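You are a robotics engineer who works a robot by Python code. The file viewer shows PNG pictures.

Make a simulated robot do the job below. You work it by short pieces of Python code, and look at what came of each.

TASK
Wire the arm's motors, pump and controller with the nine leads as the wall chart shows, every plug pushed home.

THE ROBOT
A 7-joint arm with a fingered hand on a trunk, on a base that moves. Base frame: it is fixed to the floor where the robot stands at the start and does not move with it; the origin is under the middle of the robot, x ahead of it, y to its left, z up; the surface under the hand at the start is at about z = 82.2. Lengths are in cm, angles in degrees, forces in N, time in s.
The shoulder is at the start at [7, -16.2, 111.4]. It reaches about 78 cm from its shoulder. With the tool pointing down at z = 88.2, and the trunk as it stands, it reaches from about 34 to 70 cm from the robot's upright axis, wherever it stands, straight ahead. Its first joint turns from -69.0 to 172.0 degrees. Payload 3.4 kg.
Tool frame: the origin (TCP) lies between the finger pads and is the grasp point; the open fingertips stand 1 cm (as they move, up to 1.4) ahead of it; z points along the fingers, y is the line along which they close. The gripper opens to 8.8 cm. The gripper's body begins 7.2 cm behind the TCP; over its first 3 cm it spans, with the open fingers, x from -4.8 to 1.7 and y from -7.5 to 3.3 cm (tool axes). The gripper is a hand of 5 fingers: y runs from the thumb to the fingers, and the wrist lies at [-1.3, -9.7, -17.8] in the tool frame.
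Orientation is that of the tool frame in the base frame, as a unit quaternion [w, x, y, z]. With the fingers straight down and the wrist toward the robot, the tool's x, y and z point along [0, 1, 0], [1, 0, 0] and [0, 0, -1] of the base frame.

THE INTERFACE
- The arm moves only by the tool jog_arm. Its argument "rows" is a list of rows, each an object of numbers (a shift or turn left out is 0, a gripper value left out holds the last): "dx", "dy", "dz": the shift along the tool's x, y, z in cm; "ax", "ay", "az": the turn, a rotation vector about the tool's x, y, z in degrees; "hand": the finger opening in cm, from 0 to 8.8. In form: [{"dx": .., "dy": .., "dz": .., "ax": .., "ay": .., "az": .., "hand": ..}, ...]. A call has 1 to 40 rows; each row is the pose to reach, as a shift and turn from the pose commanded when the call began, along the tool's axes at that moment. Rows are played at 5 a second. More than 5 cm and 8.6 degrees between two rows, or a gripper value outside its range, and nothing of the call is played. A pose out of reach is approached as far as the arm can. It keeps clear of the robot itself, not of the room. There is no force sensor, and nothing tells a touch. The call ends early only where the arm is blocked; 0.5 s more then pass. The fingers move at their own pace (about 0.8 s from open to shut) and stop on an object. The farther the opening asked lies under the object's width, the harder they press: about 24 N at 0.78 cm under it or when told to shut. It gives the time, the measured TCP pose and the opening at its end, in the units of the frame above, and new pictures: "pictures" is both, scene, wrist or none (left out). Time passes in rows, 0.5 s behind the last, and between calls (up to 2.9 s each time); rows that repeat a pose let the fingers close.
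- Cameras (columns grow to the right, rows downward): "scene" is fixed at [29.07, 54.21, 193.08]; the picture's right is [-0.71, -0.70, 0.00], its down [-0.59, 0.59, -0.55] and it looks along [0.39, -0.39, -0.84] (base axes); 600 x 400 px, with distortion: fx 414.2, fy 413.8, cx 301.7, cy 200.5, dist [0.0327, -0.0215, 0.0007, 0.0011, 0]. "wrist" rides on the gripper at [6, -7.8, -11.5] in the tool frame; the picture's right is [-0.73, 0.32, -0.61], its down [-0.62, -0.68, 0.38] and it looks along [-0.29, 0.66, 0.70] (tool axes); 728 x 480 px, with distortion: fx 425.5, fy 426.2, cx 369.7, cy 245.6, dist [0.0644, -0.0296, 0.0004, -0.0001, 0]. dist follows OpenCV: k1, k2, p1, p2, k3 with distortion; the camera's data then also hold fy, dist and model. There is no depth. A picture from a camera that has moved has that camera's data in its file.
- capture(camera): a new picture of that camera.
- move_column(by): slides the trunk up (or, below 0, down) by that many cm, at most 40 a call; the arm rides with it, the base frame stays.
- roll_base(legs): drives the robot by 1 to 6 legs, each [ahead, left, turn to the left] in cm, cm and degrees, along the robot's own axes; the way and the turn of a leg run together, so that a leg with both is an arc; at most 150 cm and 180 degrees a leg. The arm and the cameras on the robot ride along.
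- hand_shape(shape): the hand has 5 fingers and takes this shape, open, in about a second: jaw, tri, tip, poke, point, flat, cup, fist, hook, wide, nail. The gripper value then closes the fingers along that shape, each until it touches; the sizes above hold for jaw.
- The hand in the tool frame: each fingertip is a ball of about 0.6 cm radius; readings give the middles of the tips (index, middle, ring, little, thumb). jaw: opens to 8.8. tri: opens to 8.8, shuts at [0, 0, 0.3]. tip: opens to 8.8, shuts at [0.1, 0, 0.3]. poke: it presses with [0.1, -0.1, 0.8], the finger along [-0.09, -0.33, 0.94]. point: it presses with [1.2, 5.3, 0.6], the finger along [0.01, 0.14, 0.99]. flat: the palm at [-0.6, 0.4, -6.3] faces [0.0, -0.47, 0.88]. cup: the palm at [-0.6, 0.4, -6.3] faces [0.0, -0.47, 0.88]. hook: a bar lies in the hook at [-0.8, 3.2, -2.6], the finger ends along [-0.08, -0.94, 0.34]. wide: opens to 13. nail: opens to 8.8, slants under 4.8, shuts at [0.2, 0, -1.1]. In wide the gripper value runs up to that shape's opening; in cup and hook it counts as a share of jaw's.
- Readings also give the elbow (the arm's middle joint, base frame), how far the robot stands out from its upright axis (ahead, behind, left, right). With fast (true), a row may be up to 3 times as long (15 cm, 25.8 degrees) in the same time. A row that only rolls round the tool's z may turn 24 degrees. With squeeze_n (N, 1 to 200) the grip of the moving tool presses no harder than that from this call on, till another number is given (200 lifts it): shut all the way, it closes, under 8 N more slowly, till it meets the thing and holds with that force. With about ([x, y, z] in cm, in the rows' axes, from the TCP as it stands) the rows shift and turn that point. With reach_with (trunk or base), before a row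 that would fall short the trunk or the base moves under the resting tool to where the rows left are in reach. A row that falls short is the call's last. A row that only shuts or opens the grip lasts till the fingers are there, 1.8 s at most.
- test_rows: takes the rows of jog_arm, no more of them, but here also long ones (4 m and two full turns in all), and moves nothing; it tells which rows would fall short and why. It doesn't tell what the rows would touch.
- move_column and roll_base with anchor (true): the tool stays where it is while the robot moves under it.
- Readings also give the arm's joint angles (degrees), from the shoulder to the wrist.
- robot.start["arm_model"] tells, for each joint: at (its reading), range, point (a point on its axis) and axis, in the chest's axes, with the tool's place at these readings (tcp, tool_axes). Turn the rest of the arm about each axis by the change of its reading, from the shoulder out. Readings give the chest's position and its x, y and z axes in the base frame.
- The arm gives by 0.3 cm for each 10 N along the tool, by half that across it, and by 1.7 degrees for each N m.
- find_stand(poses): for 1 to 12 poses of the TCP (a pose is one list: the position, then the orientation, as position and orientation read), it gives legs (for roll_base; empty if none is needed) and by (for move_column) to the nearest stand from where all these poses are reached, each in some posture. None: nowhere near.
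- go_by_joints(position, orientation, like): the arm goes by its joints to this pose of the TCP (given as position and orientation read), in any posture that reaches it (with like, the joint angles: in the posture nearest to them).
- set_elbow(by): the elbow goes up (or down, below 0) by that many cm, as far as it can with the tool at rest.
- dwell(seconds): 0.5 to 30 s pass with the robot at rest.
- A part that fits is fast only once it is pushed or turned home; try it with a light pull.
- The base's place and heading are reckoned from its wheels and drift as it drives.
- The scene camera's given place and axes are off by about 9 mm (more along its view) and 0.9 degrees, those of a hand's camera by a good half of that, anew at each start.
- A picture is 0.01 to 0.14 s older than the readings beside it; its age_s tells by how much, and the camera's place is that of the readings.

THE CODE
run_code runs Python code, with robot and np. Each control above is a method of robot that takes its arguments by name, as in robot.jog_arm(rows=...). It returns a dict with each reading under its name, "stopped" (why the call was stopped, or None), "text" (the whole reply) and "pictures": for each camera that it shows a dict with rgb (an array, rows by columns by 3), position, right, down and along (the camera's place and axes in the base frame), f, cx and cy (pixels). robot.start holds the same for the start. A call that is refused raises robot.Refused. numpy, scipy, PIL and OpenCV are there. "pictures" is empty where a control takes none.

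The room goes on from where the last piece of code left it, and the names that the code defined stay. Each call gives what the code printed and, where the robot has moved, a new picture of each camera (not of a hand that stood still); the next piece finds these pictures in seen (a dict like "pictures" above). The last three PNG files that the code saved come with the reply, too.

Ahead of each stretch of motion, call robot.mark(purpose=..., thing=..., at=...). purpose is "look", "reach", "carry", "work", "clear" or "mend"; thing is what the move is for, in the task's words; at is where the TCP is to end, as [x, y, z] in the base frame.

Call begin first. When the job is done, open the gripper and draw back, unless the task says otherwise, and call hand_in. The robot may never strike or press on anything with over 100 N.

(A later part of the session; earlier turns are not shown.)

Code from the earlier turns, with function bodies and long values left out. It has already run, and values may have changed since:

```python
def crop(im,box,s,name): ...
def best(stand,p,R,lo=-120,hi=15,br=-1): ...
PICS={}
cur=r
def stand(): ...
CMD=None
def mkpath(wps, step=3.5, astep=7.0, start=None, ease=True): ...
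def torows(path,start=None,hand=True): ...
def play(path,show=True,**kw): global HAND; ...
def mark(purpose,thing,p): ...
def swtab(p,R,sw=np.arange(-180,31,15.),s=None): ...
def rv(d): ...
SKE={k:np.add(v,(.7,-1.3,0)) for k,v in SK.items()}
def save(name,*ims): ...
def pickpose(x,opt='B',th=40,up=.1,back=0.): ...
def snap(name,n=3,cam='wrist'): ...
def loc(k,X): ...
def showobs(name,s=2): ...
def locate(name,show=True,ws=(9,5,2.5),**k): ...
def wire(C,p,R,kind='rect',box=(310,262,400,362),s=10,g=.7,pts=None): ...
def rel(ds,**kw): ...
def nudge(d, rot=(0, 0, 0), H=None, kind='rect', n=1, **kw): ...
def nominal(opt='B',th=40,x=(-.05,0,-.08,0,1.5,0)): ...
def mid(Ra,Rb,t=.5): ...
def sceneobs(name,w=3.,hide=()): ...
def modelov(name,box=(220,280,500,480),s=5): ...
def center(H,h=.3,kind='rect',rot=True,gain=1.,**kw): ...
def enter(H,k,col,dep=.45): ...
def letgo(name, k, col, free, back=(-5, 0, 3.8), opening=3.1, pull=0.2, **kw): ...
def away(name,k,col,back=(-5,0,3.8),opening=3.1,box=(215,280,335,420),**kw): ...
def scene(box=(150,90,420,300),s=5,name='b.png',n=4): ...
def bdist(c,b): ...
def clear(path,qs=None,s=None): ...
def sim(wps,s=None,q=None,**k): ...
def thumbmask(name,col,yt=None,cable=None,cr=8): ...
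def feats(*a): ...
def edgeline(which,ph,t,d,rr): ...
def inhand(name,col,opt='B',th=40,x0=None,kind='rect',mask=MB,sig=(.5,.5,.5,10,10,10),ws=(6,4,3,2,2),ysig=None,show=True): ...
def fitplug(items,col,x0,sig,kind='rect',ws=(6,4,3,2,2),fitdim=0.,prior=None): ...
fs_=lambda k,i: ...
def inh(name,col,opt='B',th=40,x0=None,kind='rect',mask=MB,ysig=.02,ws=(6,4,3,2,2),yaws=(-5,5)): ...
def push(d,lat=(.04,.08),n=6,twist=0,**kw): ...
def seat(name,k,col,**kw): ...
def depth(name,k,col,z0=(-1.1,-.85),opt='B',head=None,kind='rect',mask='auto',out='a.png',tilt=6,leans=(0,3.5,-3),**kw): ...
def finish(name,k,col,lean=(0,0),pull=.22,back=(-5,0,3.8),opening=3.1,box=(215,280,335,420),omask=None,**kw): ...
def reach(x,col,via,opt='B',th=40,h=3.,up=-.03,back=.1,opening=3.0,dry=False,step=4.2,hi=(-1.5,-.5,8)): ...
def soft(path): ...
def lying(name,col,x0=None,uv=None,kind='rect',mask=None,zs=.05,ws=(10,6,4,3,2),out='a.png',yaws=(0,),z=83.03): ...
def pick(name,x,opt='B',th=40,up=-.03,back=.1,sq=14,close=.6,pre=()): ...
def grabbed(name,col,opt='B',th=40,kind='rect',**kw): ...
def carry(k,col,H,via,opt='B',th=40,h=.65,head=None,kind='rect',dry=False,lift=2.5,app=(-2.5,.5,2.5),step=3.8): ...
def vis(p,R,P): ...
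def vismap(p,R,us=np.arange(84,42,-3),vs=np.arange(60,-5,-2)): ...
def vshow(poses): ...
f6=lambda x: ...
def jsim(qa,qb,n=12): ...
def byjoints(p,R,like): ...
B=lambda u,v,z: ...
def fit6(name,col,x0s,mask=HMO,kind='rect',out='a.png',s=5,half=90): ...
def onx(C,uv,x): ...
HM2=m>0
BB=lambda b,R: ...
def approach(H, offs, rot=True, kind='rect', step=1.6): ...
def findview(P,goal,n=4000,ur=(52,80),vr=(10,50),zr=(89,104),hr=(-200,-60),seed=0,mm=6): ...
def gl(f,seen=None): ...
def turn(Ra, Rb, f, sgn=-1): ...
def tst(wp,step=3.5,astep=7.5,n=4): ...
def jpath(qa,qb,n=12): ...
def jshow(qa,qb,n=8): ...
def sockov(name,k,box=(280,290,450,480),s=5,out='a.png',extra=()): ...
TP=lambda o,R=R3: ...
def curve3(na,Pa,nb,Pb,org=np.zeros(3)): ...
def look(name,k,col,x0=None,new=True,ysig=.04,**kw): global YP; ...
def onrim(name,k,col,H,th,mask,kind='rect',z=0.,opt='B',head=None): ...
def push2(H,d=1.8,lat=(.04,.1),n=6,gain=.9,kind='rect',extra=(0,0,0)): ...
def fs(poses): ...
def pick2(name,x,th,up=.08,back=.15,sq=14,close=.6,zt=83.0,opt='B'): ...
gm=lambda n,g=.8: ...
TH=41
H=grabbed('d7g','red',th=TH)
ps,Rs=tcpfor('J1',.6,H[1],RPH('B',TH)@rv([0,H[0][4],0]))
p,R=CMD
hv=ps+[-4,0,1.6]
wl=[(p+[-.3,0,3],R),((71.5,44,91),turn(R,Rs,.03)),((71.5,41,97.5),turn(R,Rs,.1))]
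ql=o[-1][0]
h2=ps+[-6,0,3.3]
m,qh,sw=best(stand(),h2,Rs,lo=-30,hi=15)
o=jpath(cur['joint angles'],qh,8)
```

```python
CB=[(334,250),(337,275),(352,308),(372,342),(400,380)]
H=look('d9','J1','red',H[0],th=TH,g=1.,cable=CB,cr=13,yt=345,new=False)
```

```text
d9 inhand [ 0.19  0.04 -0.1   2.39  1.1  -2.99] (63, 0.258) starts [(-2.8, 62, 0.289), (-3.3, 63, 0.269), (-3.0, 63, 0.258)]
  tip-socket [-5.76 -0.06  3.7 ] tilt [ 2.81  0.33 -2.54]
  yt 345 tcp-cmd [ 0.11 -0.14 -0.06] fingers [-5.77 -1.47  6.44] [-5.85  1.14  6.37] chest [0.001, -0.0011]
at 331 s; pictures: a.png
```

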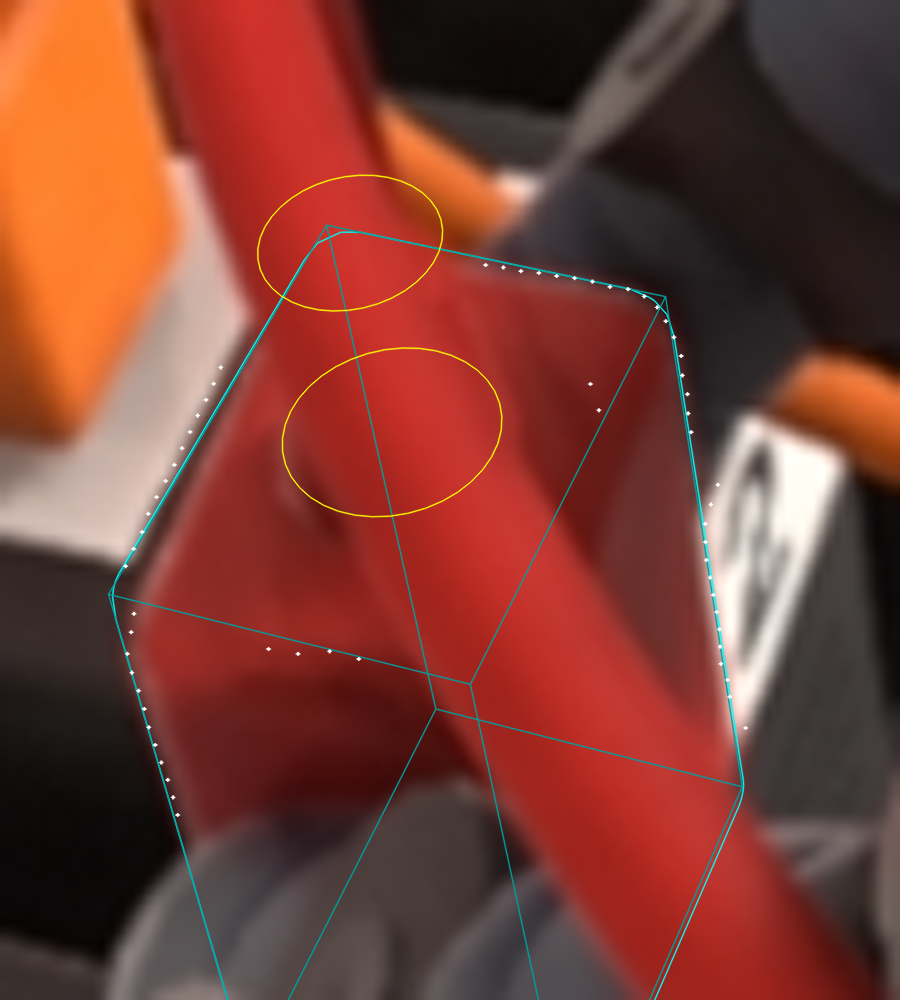

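```python
approach(H,[(-2,0,1.5),(0,0,.6)],rot=False);snap('d10');locate('d10');print(cur['joint angles'])
crop(gm('d10',.7),(290,240,420,400),7,'b.png')
```

```text
t 334.4 p [95.96 32.3  94.59] w 1.01 q [25.6, 7.6, 15.1, 67.4, -51.5, -65.9, 129.0] stop None
  err [-0.03 -0.11 -0.18] [-0.14  0.16 -0.2 ]
  d10 134 med 0.16 [ 0.13 -0.07 -0.   -0.03 -0.01  0.05] +- [0.01 0.01 0.02]
[25.6, 7.6, 15.1, 67.4, -51.5, -65.9, 129.0]
at 334 s; pictures: scene, wrist, b.png
```

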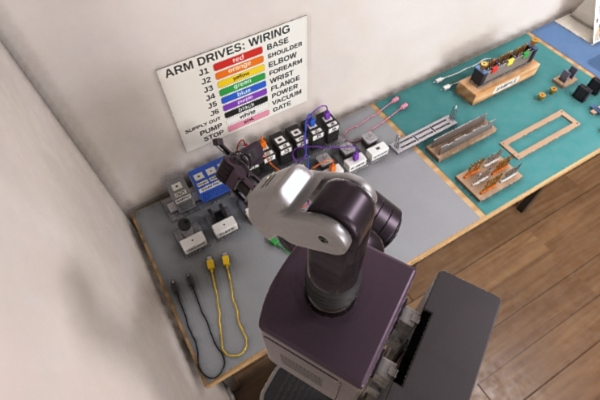

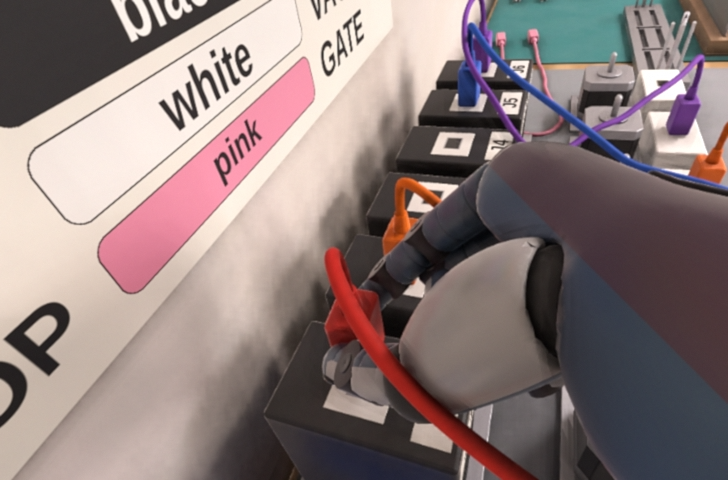

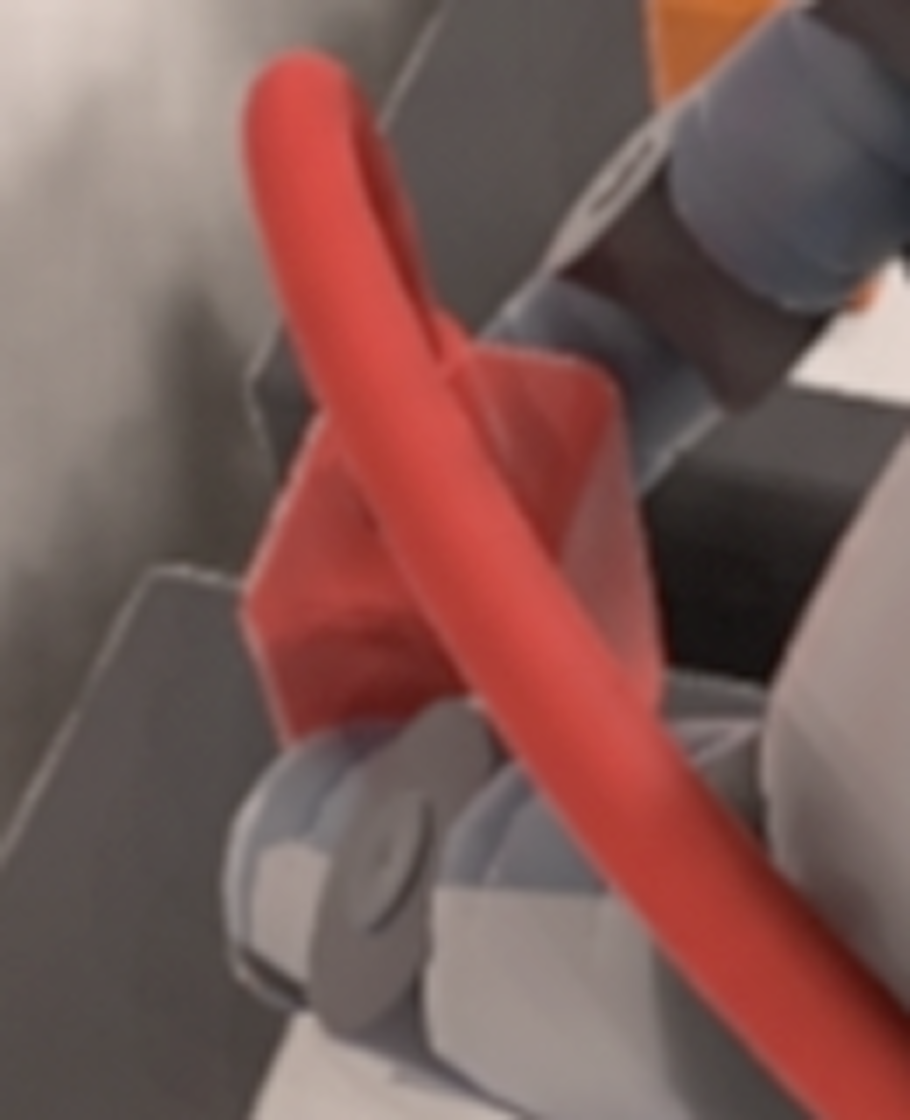

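```python
CB=[(333,250),(335,275),(350,308),(371,342),(400,380)]
H=look('d10','J1','red',np.array([0.04,0,0.04,0.9,1.3,0.9]),th=TH,g=1.,cable=CB,cr=11,yt=344,new=False)
```

```text
d10 inhand [ 0.13  0.01 -0.02 -1.13  2.89  1.01] (77, 0.159) starts [(1.0, 76, 0.151), (1.0, 77, 0.159), (1.1, 76, 0.151)]
  tip-socket [-0.03 -0.19  0.61] tilt [-1.18 -1.37  1.08]
  yt 344 tcp-cmd [ 0.09 -0.19 -0.1 ] fingers [ 0.02 -1.35  3.23] [-0.13  1.05  3.13] chest [0.0011, -0.0014]
at 334 s; pictures: a.png
```

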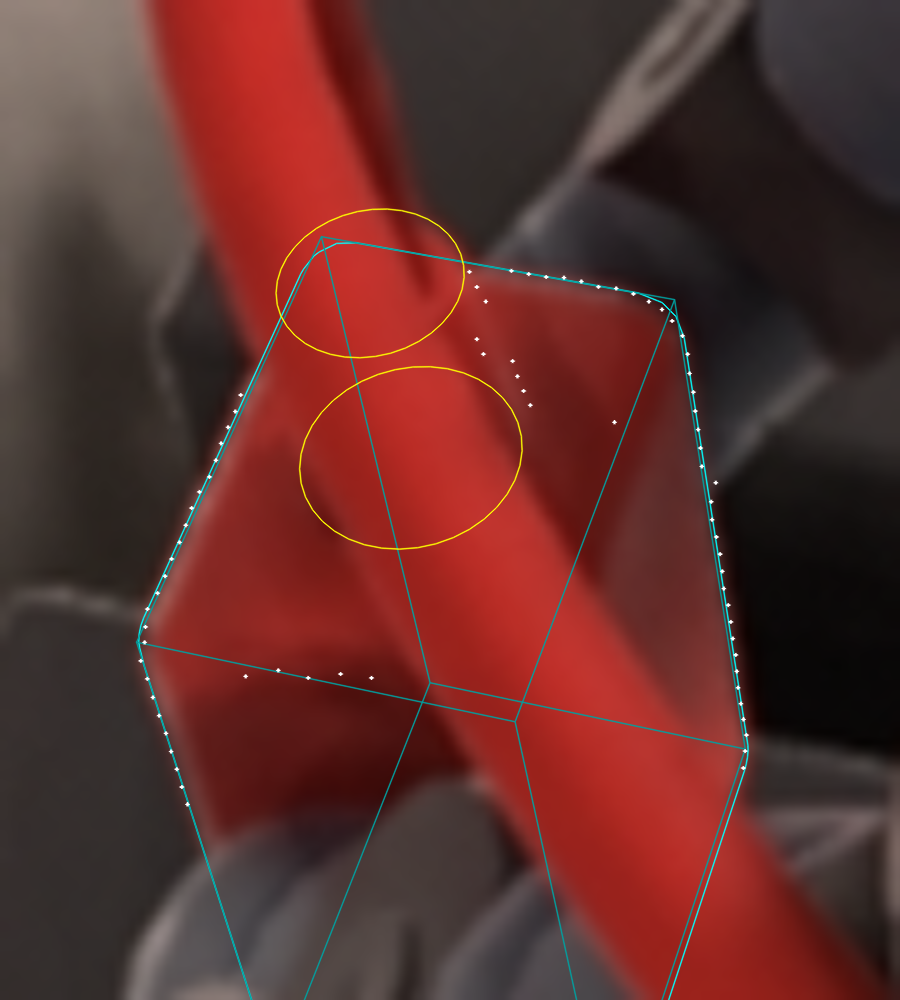

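```python
center(H,.35,rot=True,gain=.9)
H=look('d11','J1','red',H[0],th=TH,g=1.,cable=CB,cr=11,yt=344);FREE=PICS['d11']['fit'][0]-CMD[0]
if np.abs(H[3][:2]).max()<.2:
    enter(H,'J1','red',dep=.5);H=look('d12','J1','red',H[0],th=TH,g=1.,cable=CB,cr=11,yt=344);print(PICS['d12']['fit'][0]-CMD[0]-FREE)
```

```text
t 335.0 p [96.11 32.41 94.42] w 1.01 q [27.0, 7.5, 15.7, 65.7, -51.0, -66.7, 129.0] stop None
  err [ 0.02 -0.12 -0.09] [-0.14 -0.13 -0.06]
  d11 138 med 0.15 [ 0.14 -0.05  0.03 -0.01 -0.03 -0.01] +- [0.01 0.01 0.02]
d11 inhand [ 0.12  0.   -0.02 -1.2   3.15  1.12] (77, 0.137) starts [(1.1, 76, 0.141), (0.8, 78, 0.182), (1.1, 77, 0.137)]
  tip-socket [ 0.13 -0.02  0.37] tilt [-0.08 -0.59  0.08]
  yt 344 tcp-cmd [ 0.2  -0.2  -0.09] fingers [ 0.2  -1.23  2.95] [0.09 1.16 2.9 ] chest [0.0012, -0.0014]
t 336.3 p [96.08 32.41 93.86] w 1.11 q [26.6, 7.3, 15.6, 64.9, -51.6, -66.0, 130.3] stop None
  err [ 0.12 -0.15  0.21] [-0.12 -0.34 -0.05]
  d12 142 med 0.17 [ 0.02 -0.05 -0.02  0.01 -0.01 -0.  ] +- [0.01 0.01 0.02]
d12 inhand [-0.01 -0.01 -0.01 -0.91  5.69  1.1 ] (71, 0.132) starts [(1.0, 70, 0.128), (0.8, 70, 0.14), (1.1, 71, 0.132)]
  tip-socket [-0.03  0.08 -0.07] tilt [-0.18 -3.25 -0.19]
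  yt 344 tcp-cmd [ 0.05 -0.11  0.2 ] fingers [-0.08 -1.13  2.37] [-0.27  1.3   2.45] chest [0.0005, -0.0012]
[-0.15  0.08  0.3 ]
at 336 s; pictures: scene, wrist, a.png
```

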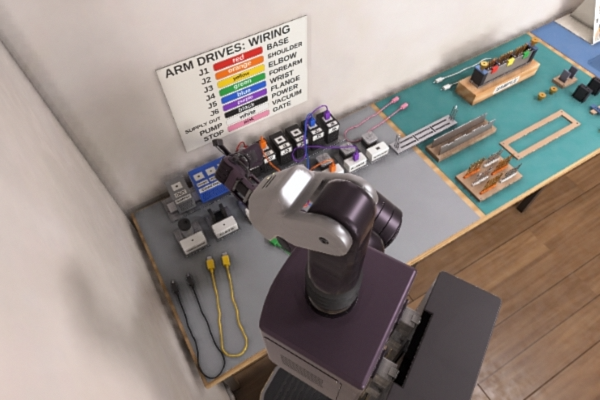

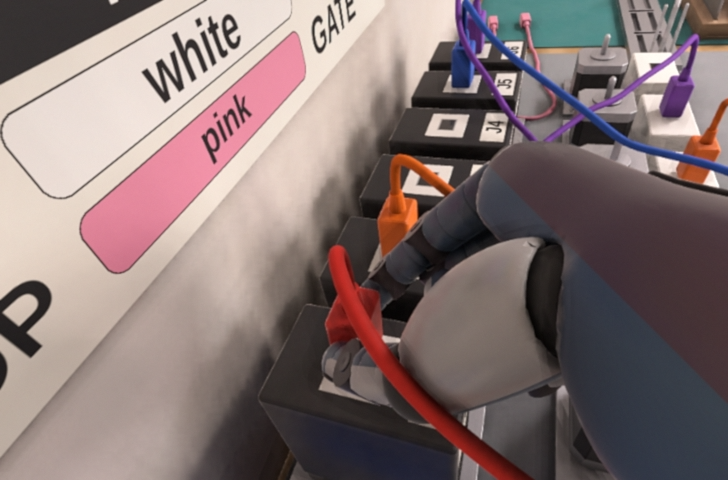

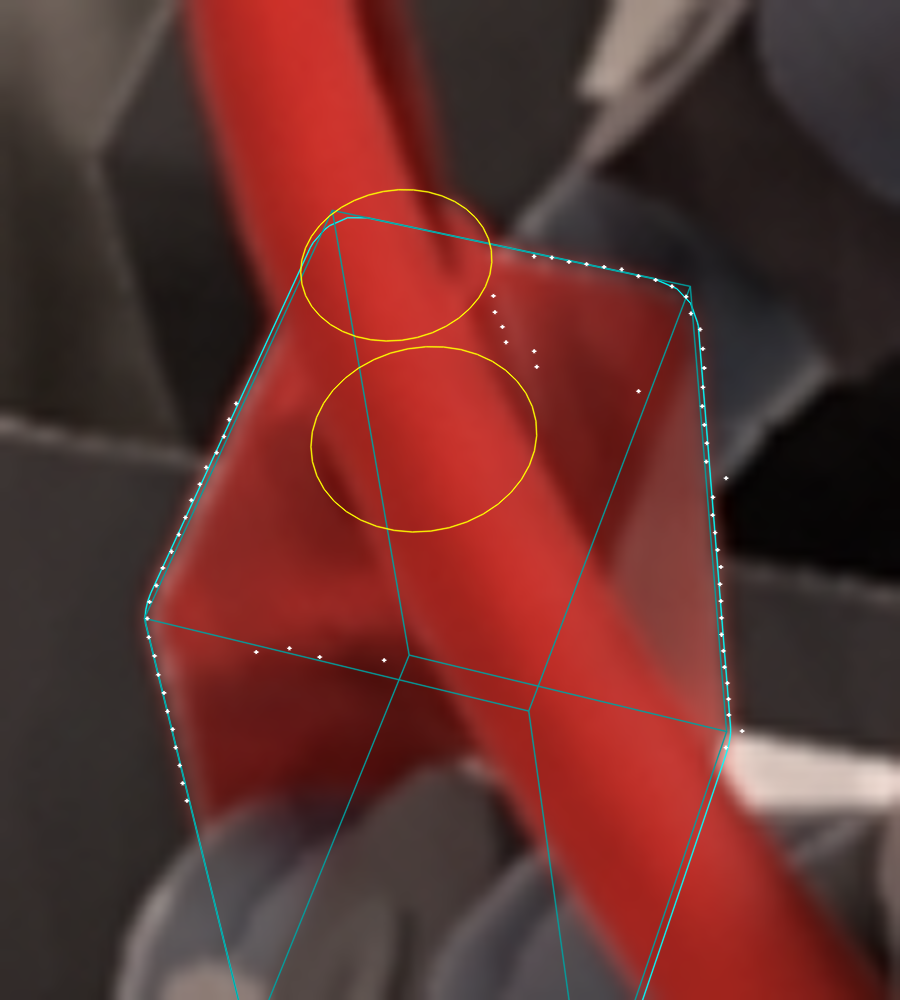

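```python
mk=thumbmask('d12','red',344,CB,11)[0]
for z in(0.,-.15,-.3): print(z);onrim('d12','J1','red',H,TH,mk,z=z)
for n in('c15','c16','c17','o2c','o2d','o2e','j6d','j6e','j6f'):
    P=PICS[n];f=P.get('fit');k={'c':'J5','o':'J2','j':'J6'}[n[0]]
    if f is not None: print(n,f[0]-SKE[k],f[0]-P['cmd'][0],(f[0]+f[1]@P['tips'][0]-SKE[k]),(f[0]+f[1]@P['tips'][4]-SKE[k]))
```

```text
0.0
[-0.08 -0.09  0.03 -1.81  5.32 -0.54] (71, 0.124) sd [0.46 0.48 0.94] tip [-0.09  0.24 -0.  ] y -0.09
[-0.08 -0.09  0.04 -1.89  5.18 -0.41] (69, 0.117) sd [0.46 0.49 0.96] tip [-0.1   0.23 -0.  ] y -0.09
[-0.08 -0.09  0.04 -1.89  5.13 -0.36] (69, 0.142) sd [0.48 0.51 0.98] tip [-0.1   0.23 -0.  ] y -0.09
-0.15
[ 0.07  0.05 -0.05 -0.29  5.67  1.17] (71, 0.15) sd [0.46 0.42 0.86] tip [-0.    0.02 -0.15] y 0.05
[ 0.07  0.06 -0.05 -0.29  5.65  1.29] (71, 0.183) sd [0.46 0.42 0.86] tip [-0.01  0.01 -0.15] y 0.06
[ 0.07  0.05 -0.05 -0.29  5.67  1.2 ] (71, 0.184) sd [0.46 0.41 0.83] tip [-0.    0.02 -0.15] y 0.05
-0.3
[ 0.21  0.18 -0.12  0.92  5.65  1.59] (72, 0.254) sd [0.5  0.36 0.7 ] tip [ 0.06 -0.12 -0.3 ] y 0.18
[ 0.21  0.18 -0.12  0.93  5.68  1.66] (72, 0.265) sd [0.5  0.36 0.7 ] tip [ 0.06 -0.13 -0.3 ] y 0.18
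[ 0.21  0.18 -0.12  0.99  5.76  1.81] (72, 0.271) sd [0.5  0.38 0.73] tip [ 0.06 -0.14 -0.3 ] y 0.18
c15 [-0.31  0.02  2.92] [-0.07 -0.19  0.25] [ 0.   -1.22  2.7 ] [-0.16  1.28  2.77]
c16 [-0.31 -0.    2.46] [-0.05 -0.21  0.53] [ 0.01 -1.25  2.24] [-0.14  1.24  2.42]
c17 [-0.31  0.1   1.99] [-0.09 -0.25  0.81] [-0.03 -1.16  1.8 ] [-0.1   1.34  1.92]
o2c [-0.21 -0.11  3.34] [ 0.07 -0.23 -0.06] [-0.03 -1.36  2.91] [-0.1   1.25  3.26]
o2d [-0.18 -0.07  3.45] [ 0.09 -0.2  -0.07] [-0.04 -1.33  3.03] [0.09 1.36 3.24]
o2e [-0.28 -0.03  2.78] [ 0.01 -0.25  0.15] [-0.14 -1.29  2.36] [-0.02  1.41  2.63]
j6d [-0.56 -0.01  2.24] [-0.21  0.07  0.57] [-0.12 -1.13  2.09] [-0.35  1.35  2.2 ]
j6e [-0.56 -0.15  1.42] [-0.29 -0.17  1.  ] [-0.13 -1.28  1.27] [-0.26  1.04  1.5 ]
j6f [-0.56 -0.15  1.42] [-0.29 -0.17  1.  ] [-0.13 -1.28  1.27] [-0.26  1.04  1.5 ]
at 336 s; pictures: a.png
```

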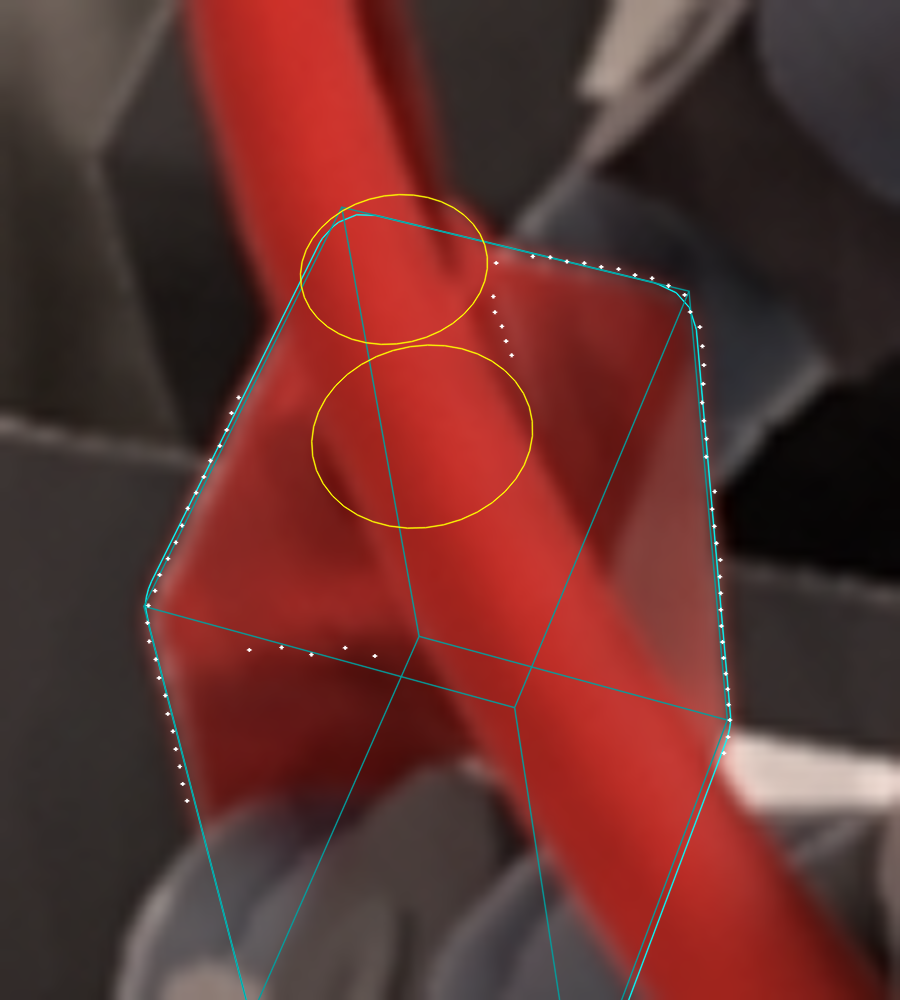

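```python
push2(H,.5,lat=(.1,-.12),n=3)
H=look('d13','J1','red',H[0],th=TH,g=1.,cable=CB,cr=11,yt=344);print(PICS['d13']['fit'][0]-CMD[0]-FREE)
```

```text
t 337.3 p [96.05 32.55 93.37] w 0.92 q [28.5, 7.7, 16.3, 62.5, -50.0, -67.0, 127.7] stop None
  err [-0.1   0.07  0.21] [ 0.1  -0.13 -0.14]
  d13 149 med 0.18 [ 0.15 -0.1   0.08 -0.03  0.04 -0.02] +- [0.01 0.02 0.02]
d13 inhand [-0.04 -0.02 -0.02 -1.1   5.03  0.8 ] (74, 0.143) starts [(0.8, 73, 0.139), (0.6, 73, 0.162), (0.8, 74, 0.143)]
  tip-socket [-0.    0.09 -0.45] tilt [ 0.56  0.43 -0.01]
  yt 344 tcp-cmd [ 0.05 -0.09  0.29] fingers [ 0.04 -1.2   1.98] [-0.04  1.24  2.07] chest [-0.0001, -0.0009]
[-0.15  0.1   0.39]
at 337 s; pictures: scene, wrist, a.png
```

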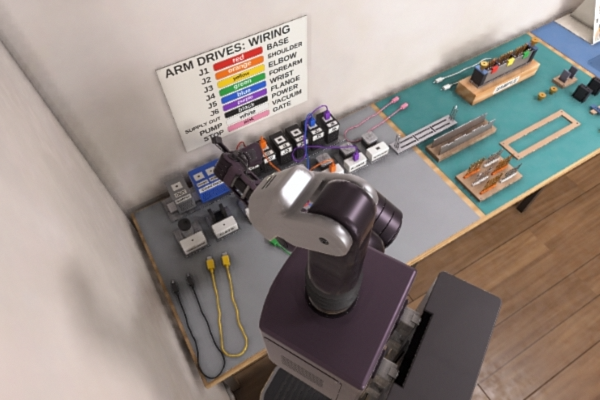

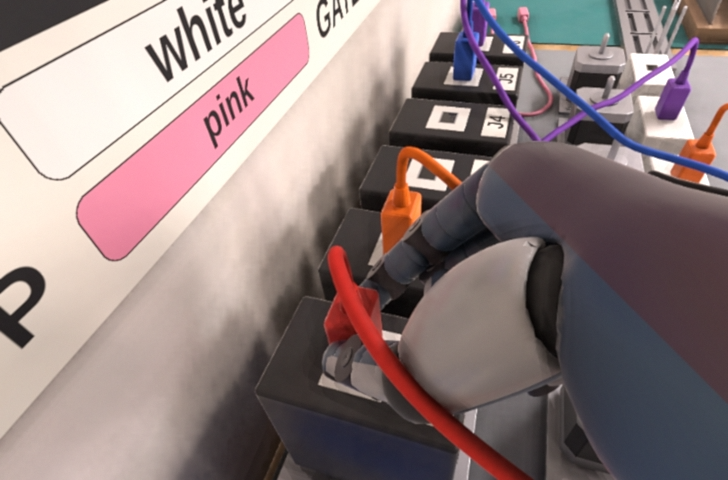

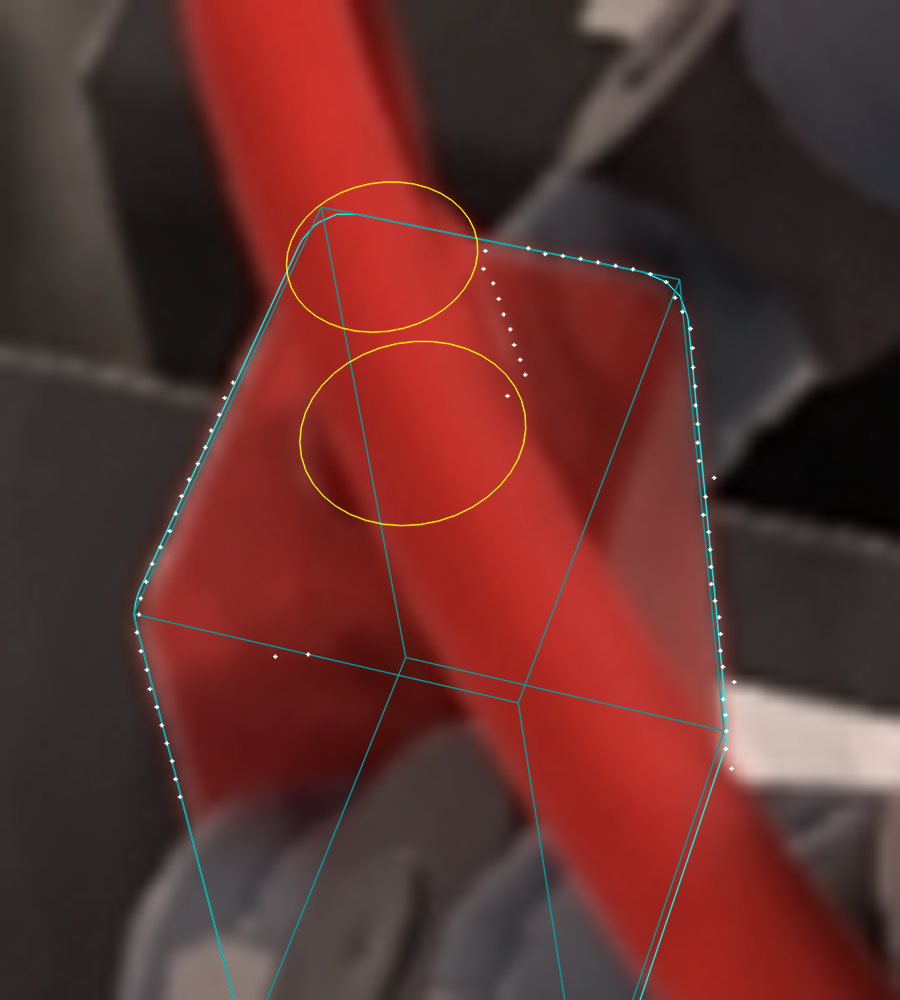

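```python
push2(H,1.3,lat=(.04,.06),n=5)
snap('d14');mk=thumbmask('d14','red',344,CB,12)[0]
seat('d14','J1','red',z0=(-1.1,-.85,-.6),g=1.,mask=mk)
```

```text
t 338.6 p [96.09 32.45 92.82] w 0.98 q [28.7, 7.8, 15.6, 59.5, -52.0, -65.4, 130.9] stop None
  err [-0.09 -0.14  0.96] [-0.39 -0.62 -0.23]
  d14 156 med 0.19 [ 0.12 -0.04 -0.04  0.03 -0.01  0.03] +- [0.01 0.02 0.03]
  load [-0.26  0.01  0.93] fingers [-0.04 -1.2   1.25] [0.06 1.13 1.49] chest [-0.0018, -0.0006]
d14 J1 seated [ 0.    0.   -1.03 -1.01 -0.03 -1.43] (75, 0.211) [(-1.03, 75, 0.211), (-1.07, 76, 0.24), (-1.0, 74, 0.257), (-1.03, 75, 0.217), (-1.07, 76, 0.248), (-1.0, 76, 0.249), (-0.89, 58, 0.373), (-0.3, 51, 0.461), (-1.0, 76, 0.263)]
at 339 s; pictures: scene, wrist, a.png
```

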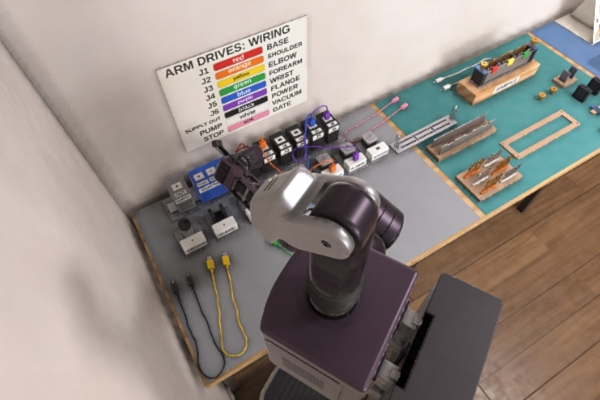

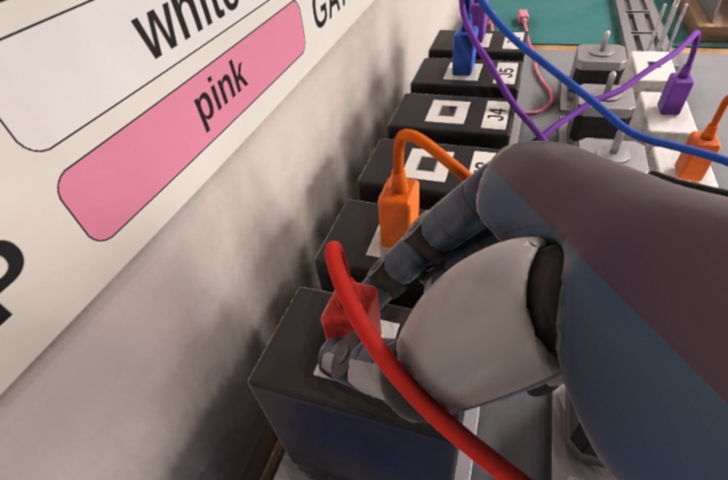

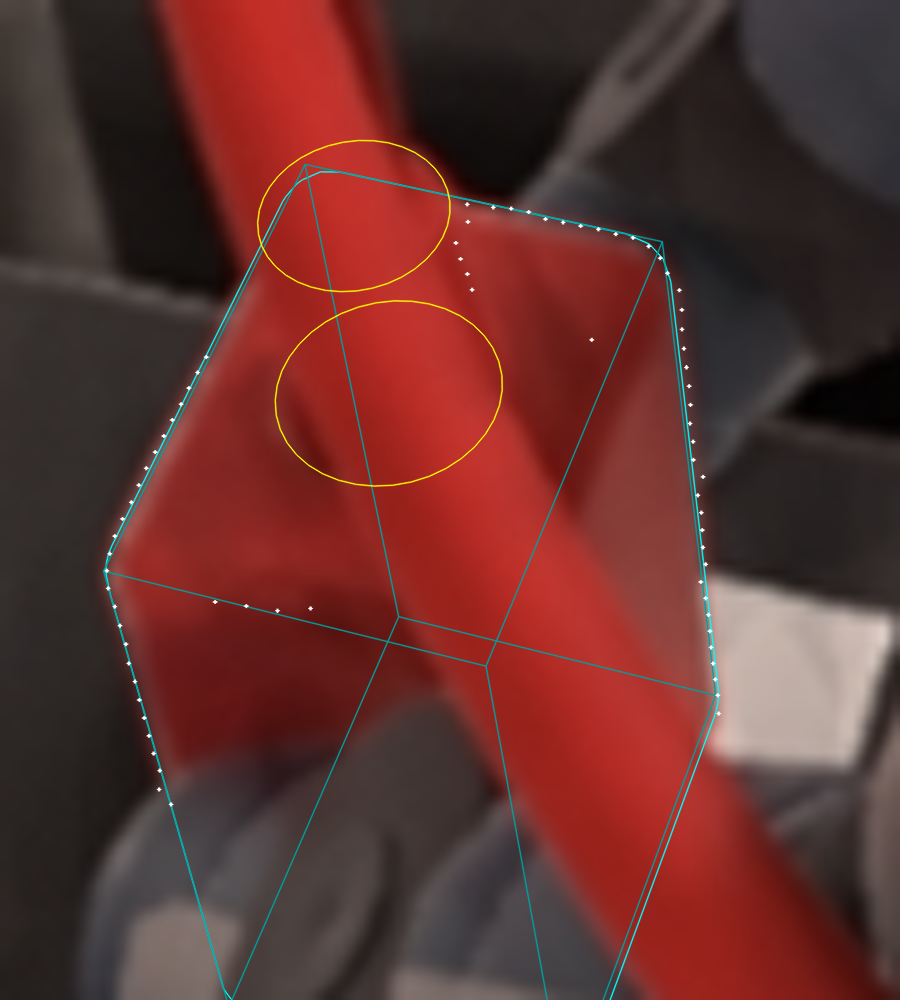

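```python
finish('d14','J1','red',lean=(0,.05),pull=.35,g=1.,back=(-5,0,3.8))
```

```text
t 339.7 p [96.03 32.59 92.94] w 0.9 q [28.1, 7.3, 16.0, 62.4, -51.2, -67.1, 128.5] stop None
  err [ 0.11 -0.06 -0.35] [-0.05  0.4  -0.41]
  pull [-0.1   0.14 -0.26]
t 341.8 p [90.73 32.57 96.96] w 3.32 q [18.3, 4.1, 15.4, 87.1, -47.9, -77.5, 118.1] stop None
  err [-0.19 -0.08 -0.13] [-0.    0.19 -0.15]
  d14z 197 med 0.14 [ 0.13 -0.08 -0.01  0.06 -0.04  0.01] +- [0.01 0.01 0.03]
  load [-0.28  0.06  0.01] fingers [-5.46 -2.01  5.49] [-5.3   2.37  5.6 ] chest [0.0012, -0.0014]
d14z J1 seated [ 0.    0.01 -1.09 -0.55 -1.21 -0.43] (143, 0.261) [(-1.08, 144, 0.294), (-1.09, 143, 0.264), (-1.08, 144, 0.288), (-1.09, 143, 0.261)]
at 342 s; pictures: scene, wrist, a.png
```

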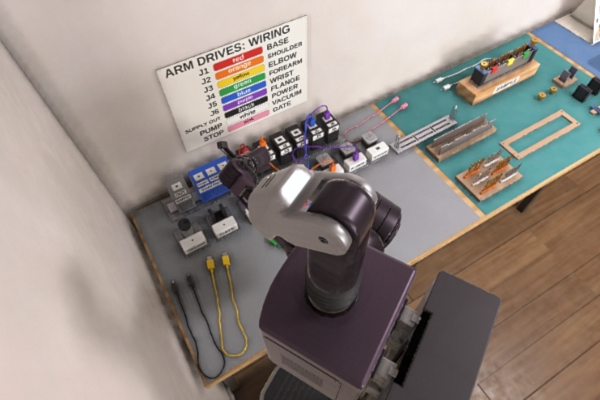

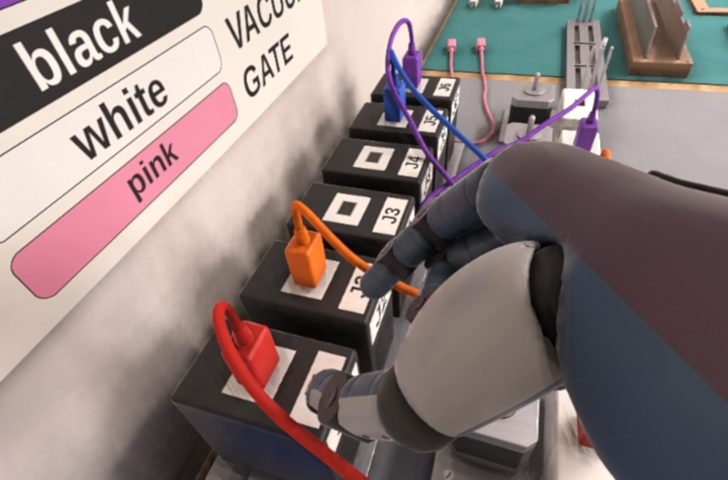

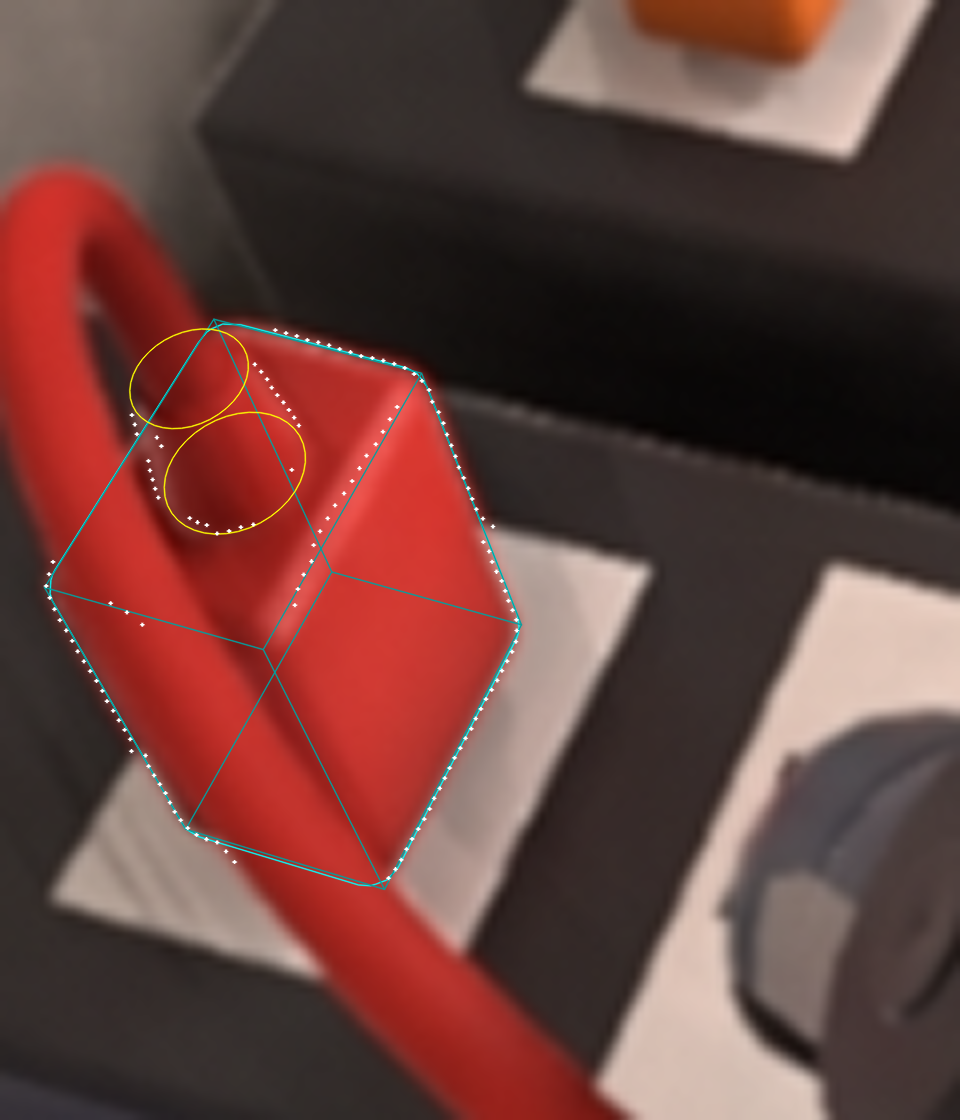

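```python
im=scene((250,220,300,260),16,'b.png',n=6)
xb=np.array([69.25,38.3,83.03,6]);pb,Rb=pickpose(xb,'B',41,0,.1)
for off in((-1.5,-1,6),(0,0,3.2)):
    swtab(pb+off,Rb,sw=np.arange(-90,-20,15.))
    m,qh,sw=best(stand(),pb+off,Rb,lo=-60,hi=-45);print(m,qh.round(),sw);jshow(cur['joint angles'],qh,8)
```

```text
-90.0 ez 115 [-37.  49.  -5. 116.  43. -16. -64.] 28 [-137.   16.  116.] 27
-75.0 ez 112 [-38.  37.   5. 116.  59. -27. -88.] 28 [-121.   27.   92.] 28
-60.0 ez 109 [ -35.   25.   13.  116.   62.  -39. -100.] 28 [-118.   39.   80.] 28
-45.0 ez 107 [ -32.   14.   21.  116.   62.  -51. -109.] 28 [-118.   51.   71.] 28
-30.0 ez 105 [ -27.    4.   30.  116.   60.  -62. -117.] 19 [-120.   62.   63.] 19
28.26049483677822 [ -35.   25.   13.  116.   62.  -38. -100.] -60.0
[90.7 32.7 97.2] z [ 0.69 -0.02 -0.72] y [-0.03 -1.   -0.01]
[88.3 33.7 92.7] z [ 0.45  0.12 -0.88] y [ 0.37 -0.92  0.07]
[85.1 34.4 89.5] z [ 0.22  0.13 -0.97] y [ 0.74 -0.67  0.08]
[81.6 34.8 87.3] z [ 0.07  0.06 -1.  ] y [ 0.96 -0.27  0.05]
[78.2 35.  86.1] z [ 0.04 -0.05 -1.  ] y [0.98 0.17 0.04]
[75.1 35.3 85.7] z [ 0.13 -0.13 -0.98] y [0.82 0.57 0.03]
[72.3 35.7 86.1] z [ 0.3  -0.14 -0.94] y [0.53 0.85 0.04]
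[69.8 36.4 87.3] z [ 0.49 -0.07 -0.87] y [0.2  0.98 0.04]
[67.5 37.3 89.2] z [ 0.65  0.07 -0.75] y [-0.1   0.99 -0.  ]
clear: {'boxes': (1.9, 'thb2', 11), 'motors': (-0.1, 'mid', 11)}
-90.0 ez 114 [-29.  50. -15. 108.  39. -12. -59.] 36 [-141.   12.  121.] 23
-75.0 ez 111 [-31.  39.  -3. 108.  59. -22. -88.] 35 [-121.   22.   92.] 35
-60.0 ez 108 [ -31.   28.    7.  108.   64.  -33. -102.] 35 [-116.   33.   78.] 35
-45.0 ez 106 [ -28.   17.   16.  108.   63.  -45. -111.] 36 [-117.   45.   69.] 36
-30.0 ez 104 [ -24.    6.   25.  108.   61.  -57. -119.] 24 [-119.   57.   61.] 24
35.96685180230098 [ -29.   20.   13.  108.   64.  -41. -108.] -50.0
[90.7 32.7 97.2] z [ 0.69 -0.02 -0.72] y [-0.03 -1.   -0.01]
[88.2 34.3 92.3] z [ 0.43  0.13 -0.89] y [ 0.38 -0.92  0.06]
[84.9 35.6 88.7] z [ 0.18  0.15 -0.97] y [ 0.75 -0.65  0.04]
[81.4 36.4 86.1] z [ 0.02  0.07 -1.  ] y [ 0.97 -0.25  0.  ]
[78.1 36.8 84.6] z [-0.01 -0.04 -1.  ] y [ 0.98  0.2  -0.02]
[75.1 37.1 83.9] z [ 0.08 -0.12 -0.99] y [ 0.81  0.59 -0.  ]
[72.7 37.4 83.9] z [ 0.26 -0.13 -0.96] y [0.51 0.86 0.02]
[70.7 37.8 84.8] z [ 0.47 -0.06 -0.88] y [0.19 0.98 0.04]
[69.  38.3 86.4] z [ 0.65  0.07 -0.75] y [-0.1   0.99 -0.  ]
clear: {'table': (2.6, 'thb2', 16), 'boxes': (0.2, 'mid', 15), 'motors': (-1.0, 'idx', 10)}
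at 342 s; pictures: b.png
```

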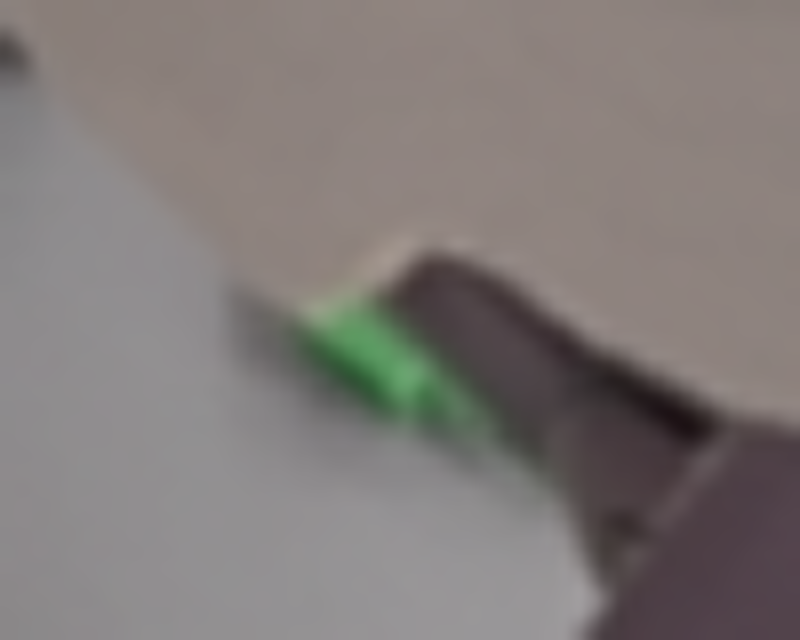

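```python
p,R=CMD;tn=lambda f:turn(R,Rb,f,sgn=1)
print(tn(.5)[:,1].round(2),tn(.5)[:,2].round(2))
def Rm(f,tilt=0):
    # roll way, with the fingers steeper half way
    A=tn(f);return rv([0,tilt*np.sin(np.pi*f),0])@A
for tilt in(0,20,35):
    wp=[((86,33,98),Rm(.12,tilt)),((79,34.5,97),Rm(.4,tilt)),((72.5,36.5,93.5),Rm(.72,tilt)),(pb+[-.5,-.3,5.5],Rm(.95,tilt)),(pb+[0,0,3],Rb)]
    tst(wp,4,8,4)
```

```text
[0.71 0.02 0.71] [ 0.7   0.05 -0.71]
sim: 27 rows worst 0.0 0.0 min margin 1.7 max step 5.0 end [ 18.  71. -84. 108. -63. -27.  66.] -131
clear: {}
would fall short: row 26, 27 (row 26: the arm would meet the robot's body; short by 0.6 cm and 175.0 degrees; another posture of the arm reaches the last pose; with reach_with the robot looks for a place from which the rows are in reach)
  best margins [8, 14, 20, 25, 30, 30, 29, 29, 29, 30, 29, 29, 31, 36]
   [ 14.   7.  11.  91. -46. -78. 117.] -5
   [ -1.  20.  -4. 105. -44. -79. 115.] -27
   [-11.  37. -19. 112. -48. -75. 116.] -54
   [-15.  55. -36. 115. -57. -70. 114.] -88
   [ -9.  67. -54. 115. -66. -62. 107.] -119
   [  1.  73. -69. 115. -71. -49.  94.] -133
   [ 12.  73. -80. 113. -67. -35.  75.] -134
sim: 27 rows worst 0.0 0.0 min margin 0.0 max step 5.0 end [  2.  69. -64. 108. -60. -21.  58.] -123
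clear: {}
would fall short: row 26, 27 (row 26: the arm would meet the robot's body; short by 1.0 cm and 295.0 degrees; another posture of the arm reaches the last pose; with reach_with the robot looks for a place from which the rows are in reach)
  best margins [7, 9, 14, 19, 23, 23, 21, 21, 23, 25, 26, 28, 31, 36]
   [ 15.   7.  11.  91. -45. -79. 115.] -4
   [  2.  15.   2. 106. -39. -81. 100.] -19
   [-10.  34. -10. 117. -28. -78.  95.] -47
   [-19.  54. -19. 123. -27. -64.  92.] -79
   [-22.  68. -31. 121. -41. -45.  92.] -108
   [-16.  73. -44. 118. -55. -34.  83.] -121
   [ -5.  72. -57. 113. -61. -26.  69.] -125
sim: 28 rows worst 0.0 0.0 min margin 0.0 max step 8.0 end [-20.  60. -32. 108. -29. -10.  17.] -106
clear: {}
would fall short: row 27, 28 (row 27: the arm would meet the robot's body; short by 0.5 cm and 171.0 degrees; another posture of the arm reaches the last pose; with reach_with the robot looks for a place from which the rows are in reach)
  best margins [6, 6, 7, 10, 12, 11, 13, 19, 21, 24, 24, 26, 29, 33]
   [ 15.   7.  12.  91. -44. -80. 114.] -4
   [  7.   7.  11. 105. -40. -81.  88.] -7
   [ -4.  21.   4. 117. -20. -81.  72.] -27
   [-16.  41.  -3. 124.  -2. -70.  64.] -56
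   [-29.  57.  -8. 123.  -3. -41.  57.] -86
   [-31.  63. -14. 120. -12. -23.  44.] -101
   [-29.  62. -22. 115. -24. -14.  30.] -106
at 342 s; pictures: scene, wrist
```

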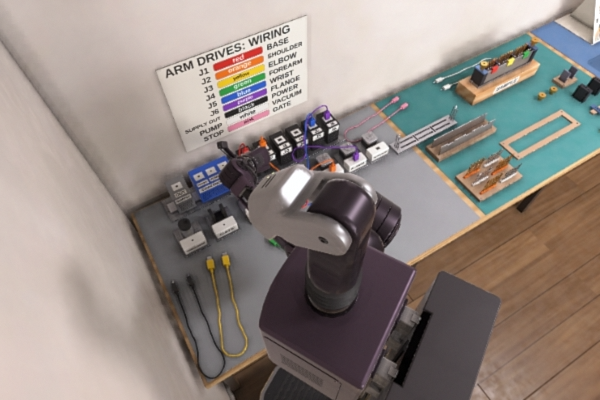

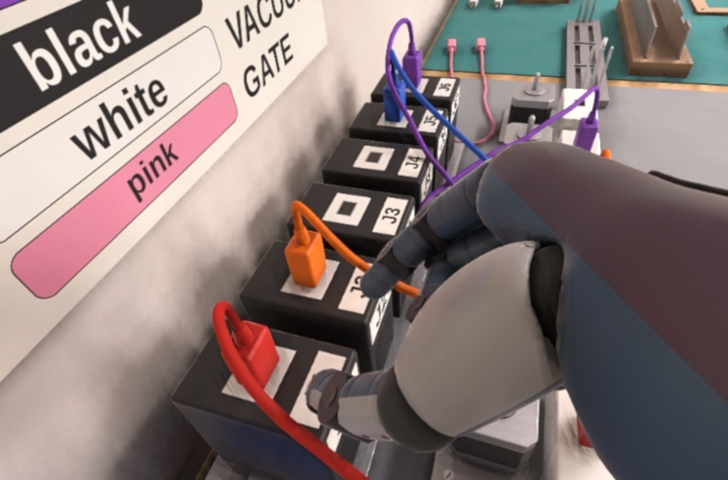

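```python
for off,sw_ in(((-1.5,0,8),-90),((-1.5,0,10),-85),((-1,0,12),-85),((-1.5,0,8),-100)):
    m,qh,sw=best(stand(),pb+off,Rb,lo=sw_,hi=sw_+1);print(off,m,qh.round(),sw);o=jpath(cur['joint angles'],qh,8);print('   ',[tuple(float(v) for v in a[0].round(1)) for a in o])
```

```text
(-1.5, 0, 8) 23.51714403994245 [-37.  51.  -6. 120.  32. -19. -51.] -90.0
    [(90.7, 32.7, 97.2), (90.2, 32.0, 95.6), (88.9, 31.9, 94.3), (86.9, 32.2, 93.1), (84.2, 33.0, 92.2), (80.8, 34.0, 91.4), (76.9, 35.4, 90.9), (72.4, 36.8, 90.8), (67.5, 38.2, 91.2)]
(-1.5, 0, 10) 19.47935881818232 [-40.  48.   1. 125.  39. -24. -58.] -85.0
    [(90.7, 32.7, 97.2), (89.8, 31.8, 95.2), (88.2, 31.5, 93.8), (86.0, 31.6, 92.9), (83.2, 32.2, 92.2), (80.0, 33.2, 91.9), (76.3, 34.6, 91.9), (72.1, 36.4, 92.3), (67.5, 38.2, 93.2)]
(-1, 0, 12) 16.330070887591148 [-41.  50.   4. 128.  40. -26. -56.] -85.0
    [(90.7, 32.7, 97.2), (89.8, 31.4, 95.5), (88.3, 30.7, 94.4), (86.2, 30.6, 93.8), (83.6, 31.1, 93.6), (80.5, 32.2, 93.5), (76.9, 33.9, 93.7), (72.7, 36.0, 94.3), (68.0, 38.2, 95.2)]
(-1.5, 0, 8) 23.51714403994245 [-35.  59. -14. 120.   7. -15. -20.] -100.0
    [(90.7, 32.7, 97.2), (91.0, 31.4, 97.0), (90.4, 31.0, 96.8), (89.0, 31.5, 96.2), (86.7, 32.5, 95.3), (83.3, 34.0, 94.1), (79.0, 35.6, 92.8), (73.6, 37.1, 91.7), (67.5, 38.2, 91.2)]
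at 342 s; pictures: none, as the robot has not moved
```

```python
pe=pb+[-1.5,0,9.5];m,qh,sw=best(stand(),pe,Rb,lo=-100,hi=-99);print(m,qh.round())
mark('reach','green lead plug',pb);byjoints(pe,Rb,qh);snap('e1',n=2)
path=soft(mkpath([(pb+[-.2,0,4.5],Rb,3.0),(pb+[0,0,3],Rb,3.0)],3.5,7.5));t=robot.test_rows(rows=torows(mkpath([(pb,Rb)],3.5,7),hand=False))['text'].split('\n')[0];print(t)
if t.startswith('every'):
    play(path);snap('e2');locate('e2');x=lying('e2','green',xb,mask=HM2,yaws=(0,-6,6),zs=.3)
save('b.png',gm('e1'))
```

```text
20.4708405612801 [-37.  60. -10. 124.   9. -17. -21.]
t 345.4 p [67.51 38.26 92.79] w 3.25 q [-36.8, 60.9, -11.1, 124.0, 7.7, -17.4, -19.1] stop None
  err [ 0.04 -0.01  0.06] 0.32697629592326094
every row is in reach
t 346.6 p [68.91 38.33 86.09] w 3.04 q [-24.9, 55.1, -23.2, 108.0, 7.0, -9.2, -22.7] stop None
  err [-0.07  0.06 -0.14] [ 0.31  0.19 -0.15]
e2 green [69.48 38.38 82.8  17.34] (142, 0.288) [0.02 0.02 0.01 0.16] [(17, (142, 0.289)), (17, (142, 0.288)), (17, (142, 0.29))]
at 347 s; pictures: scene, wrist, a.png, b.png
```

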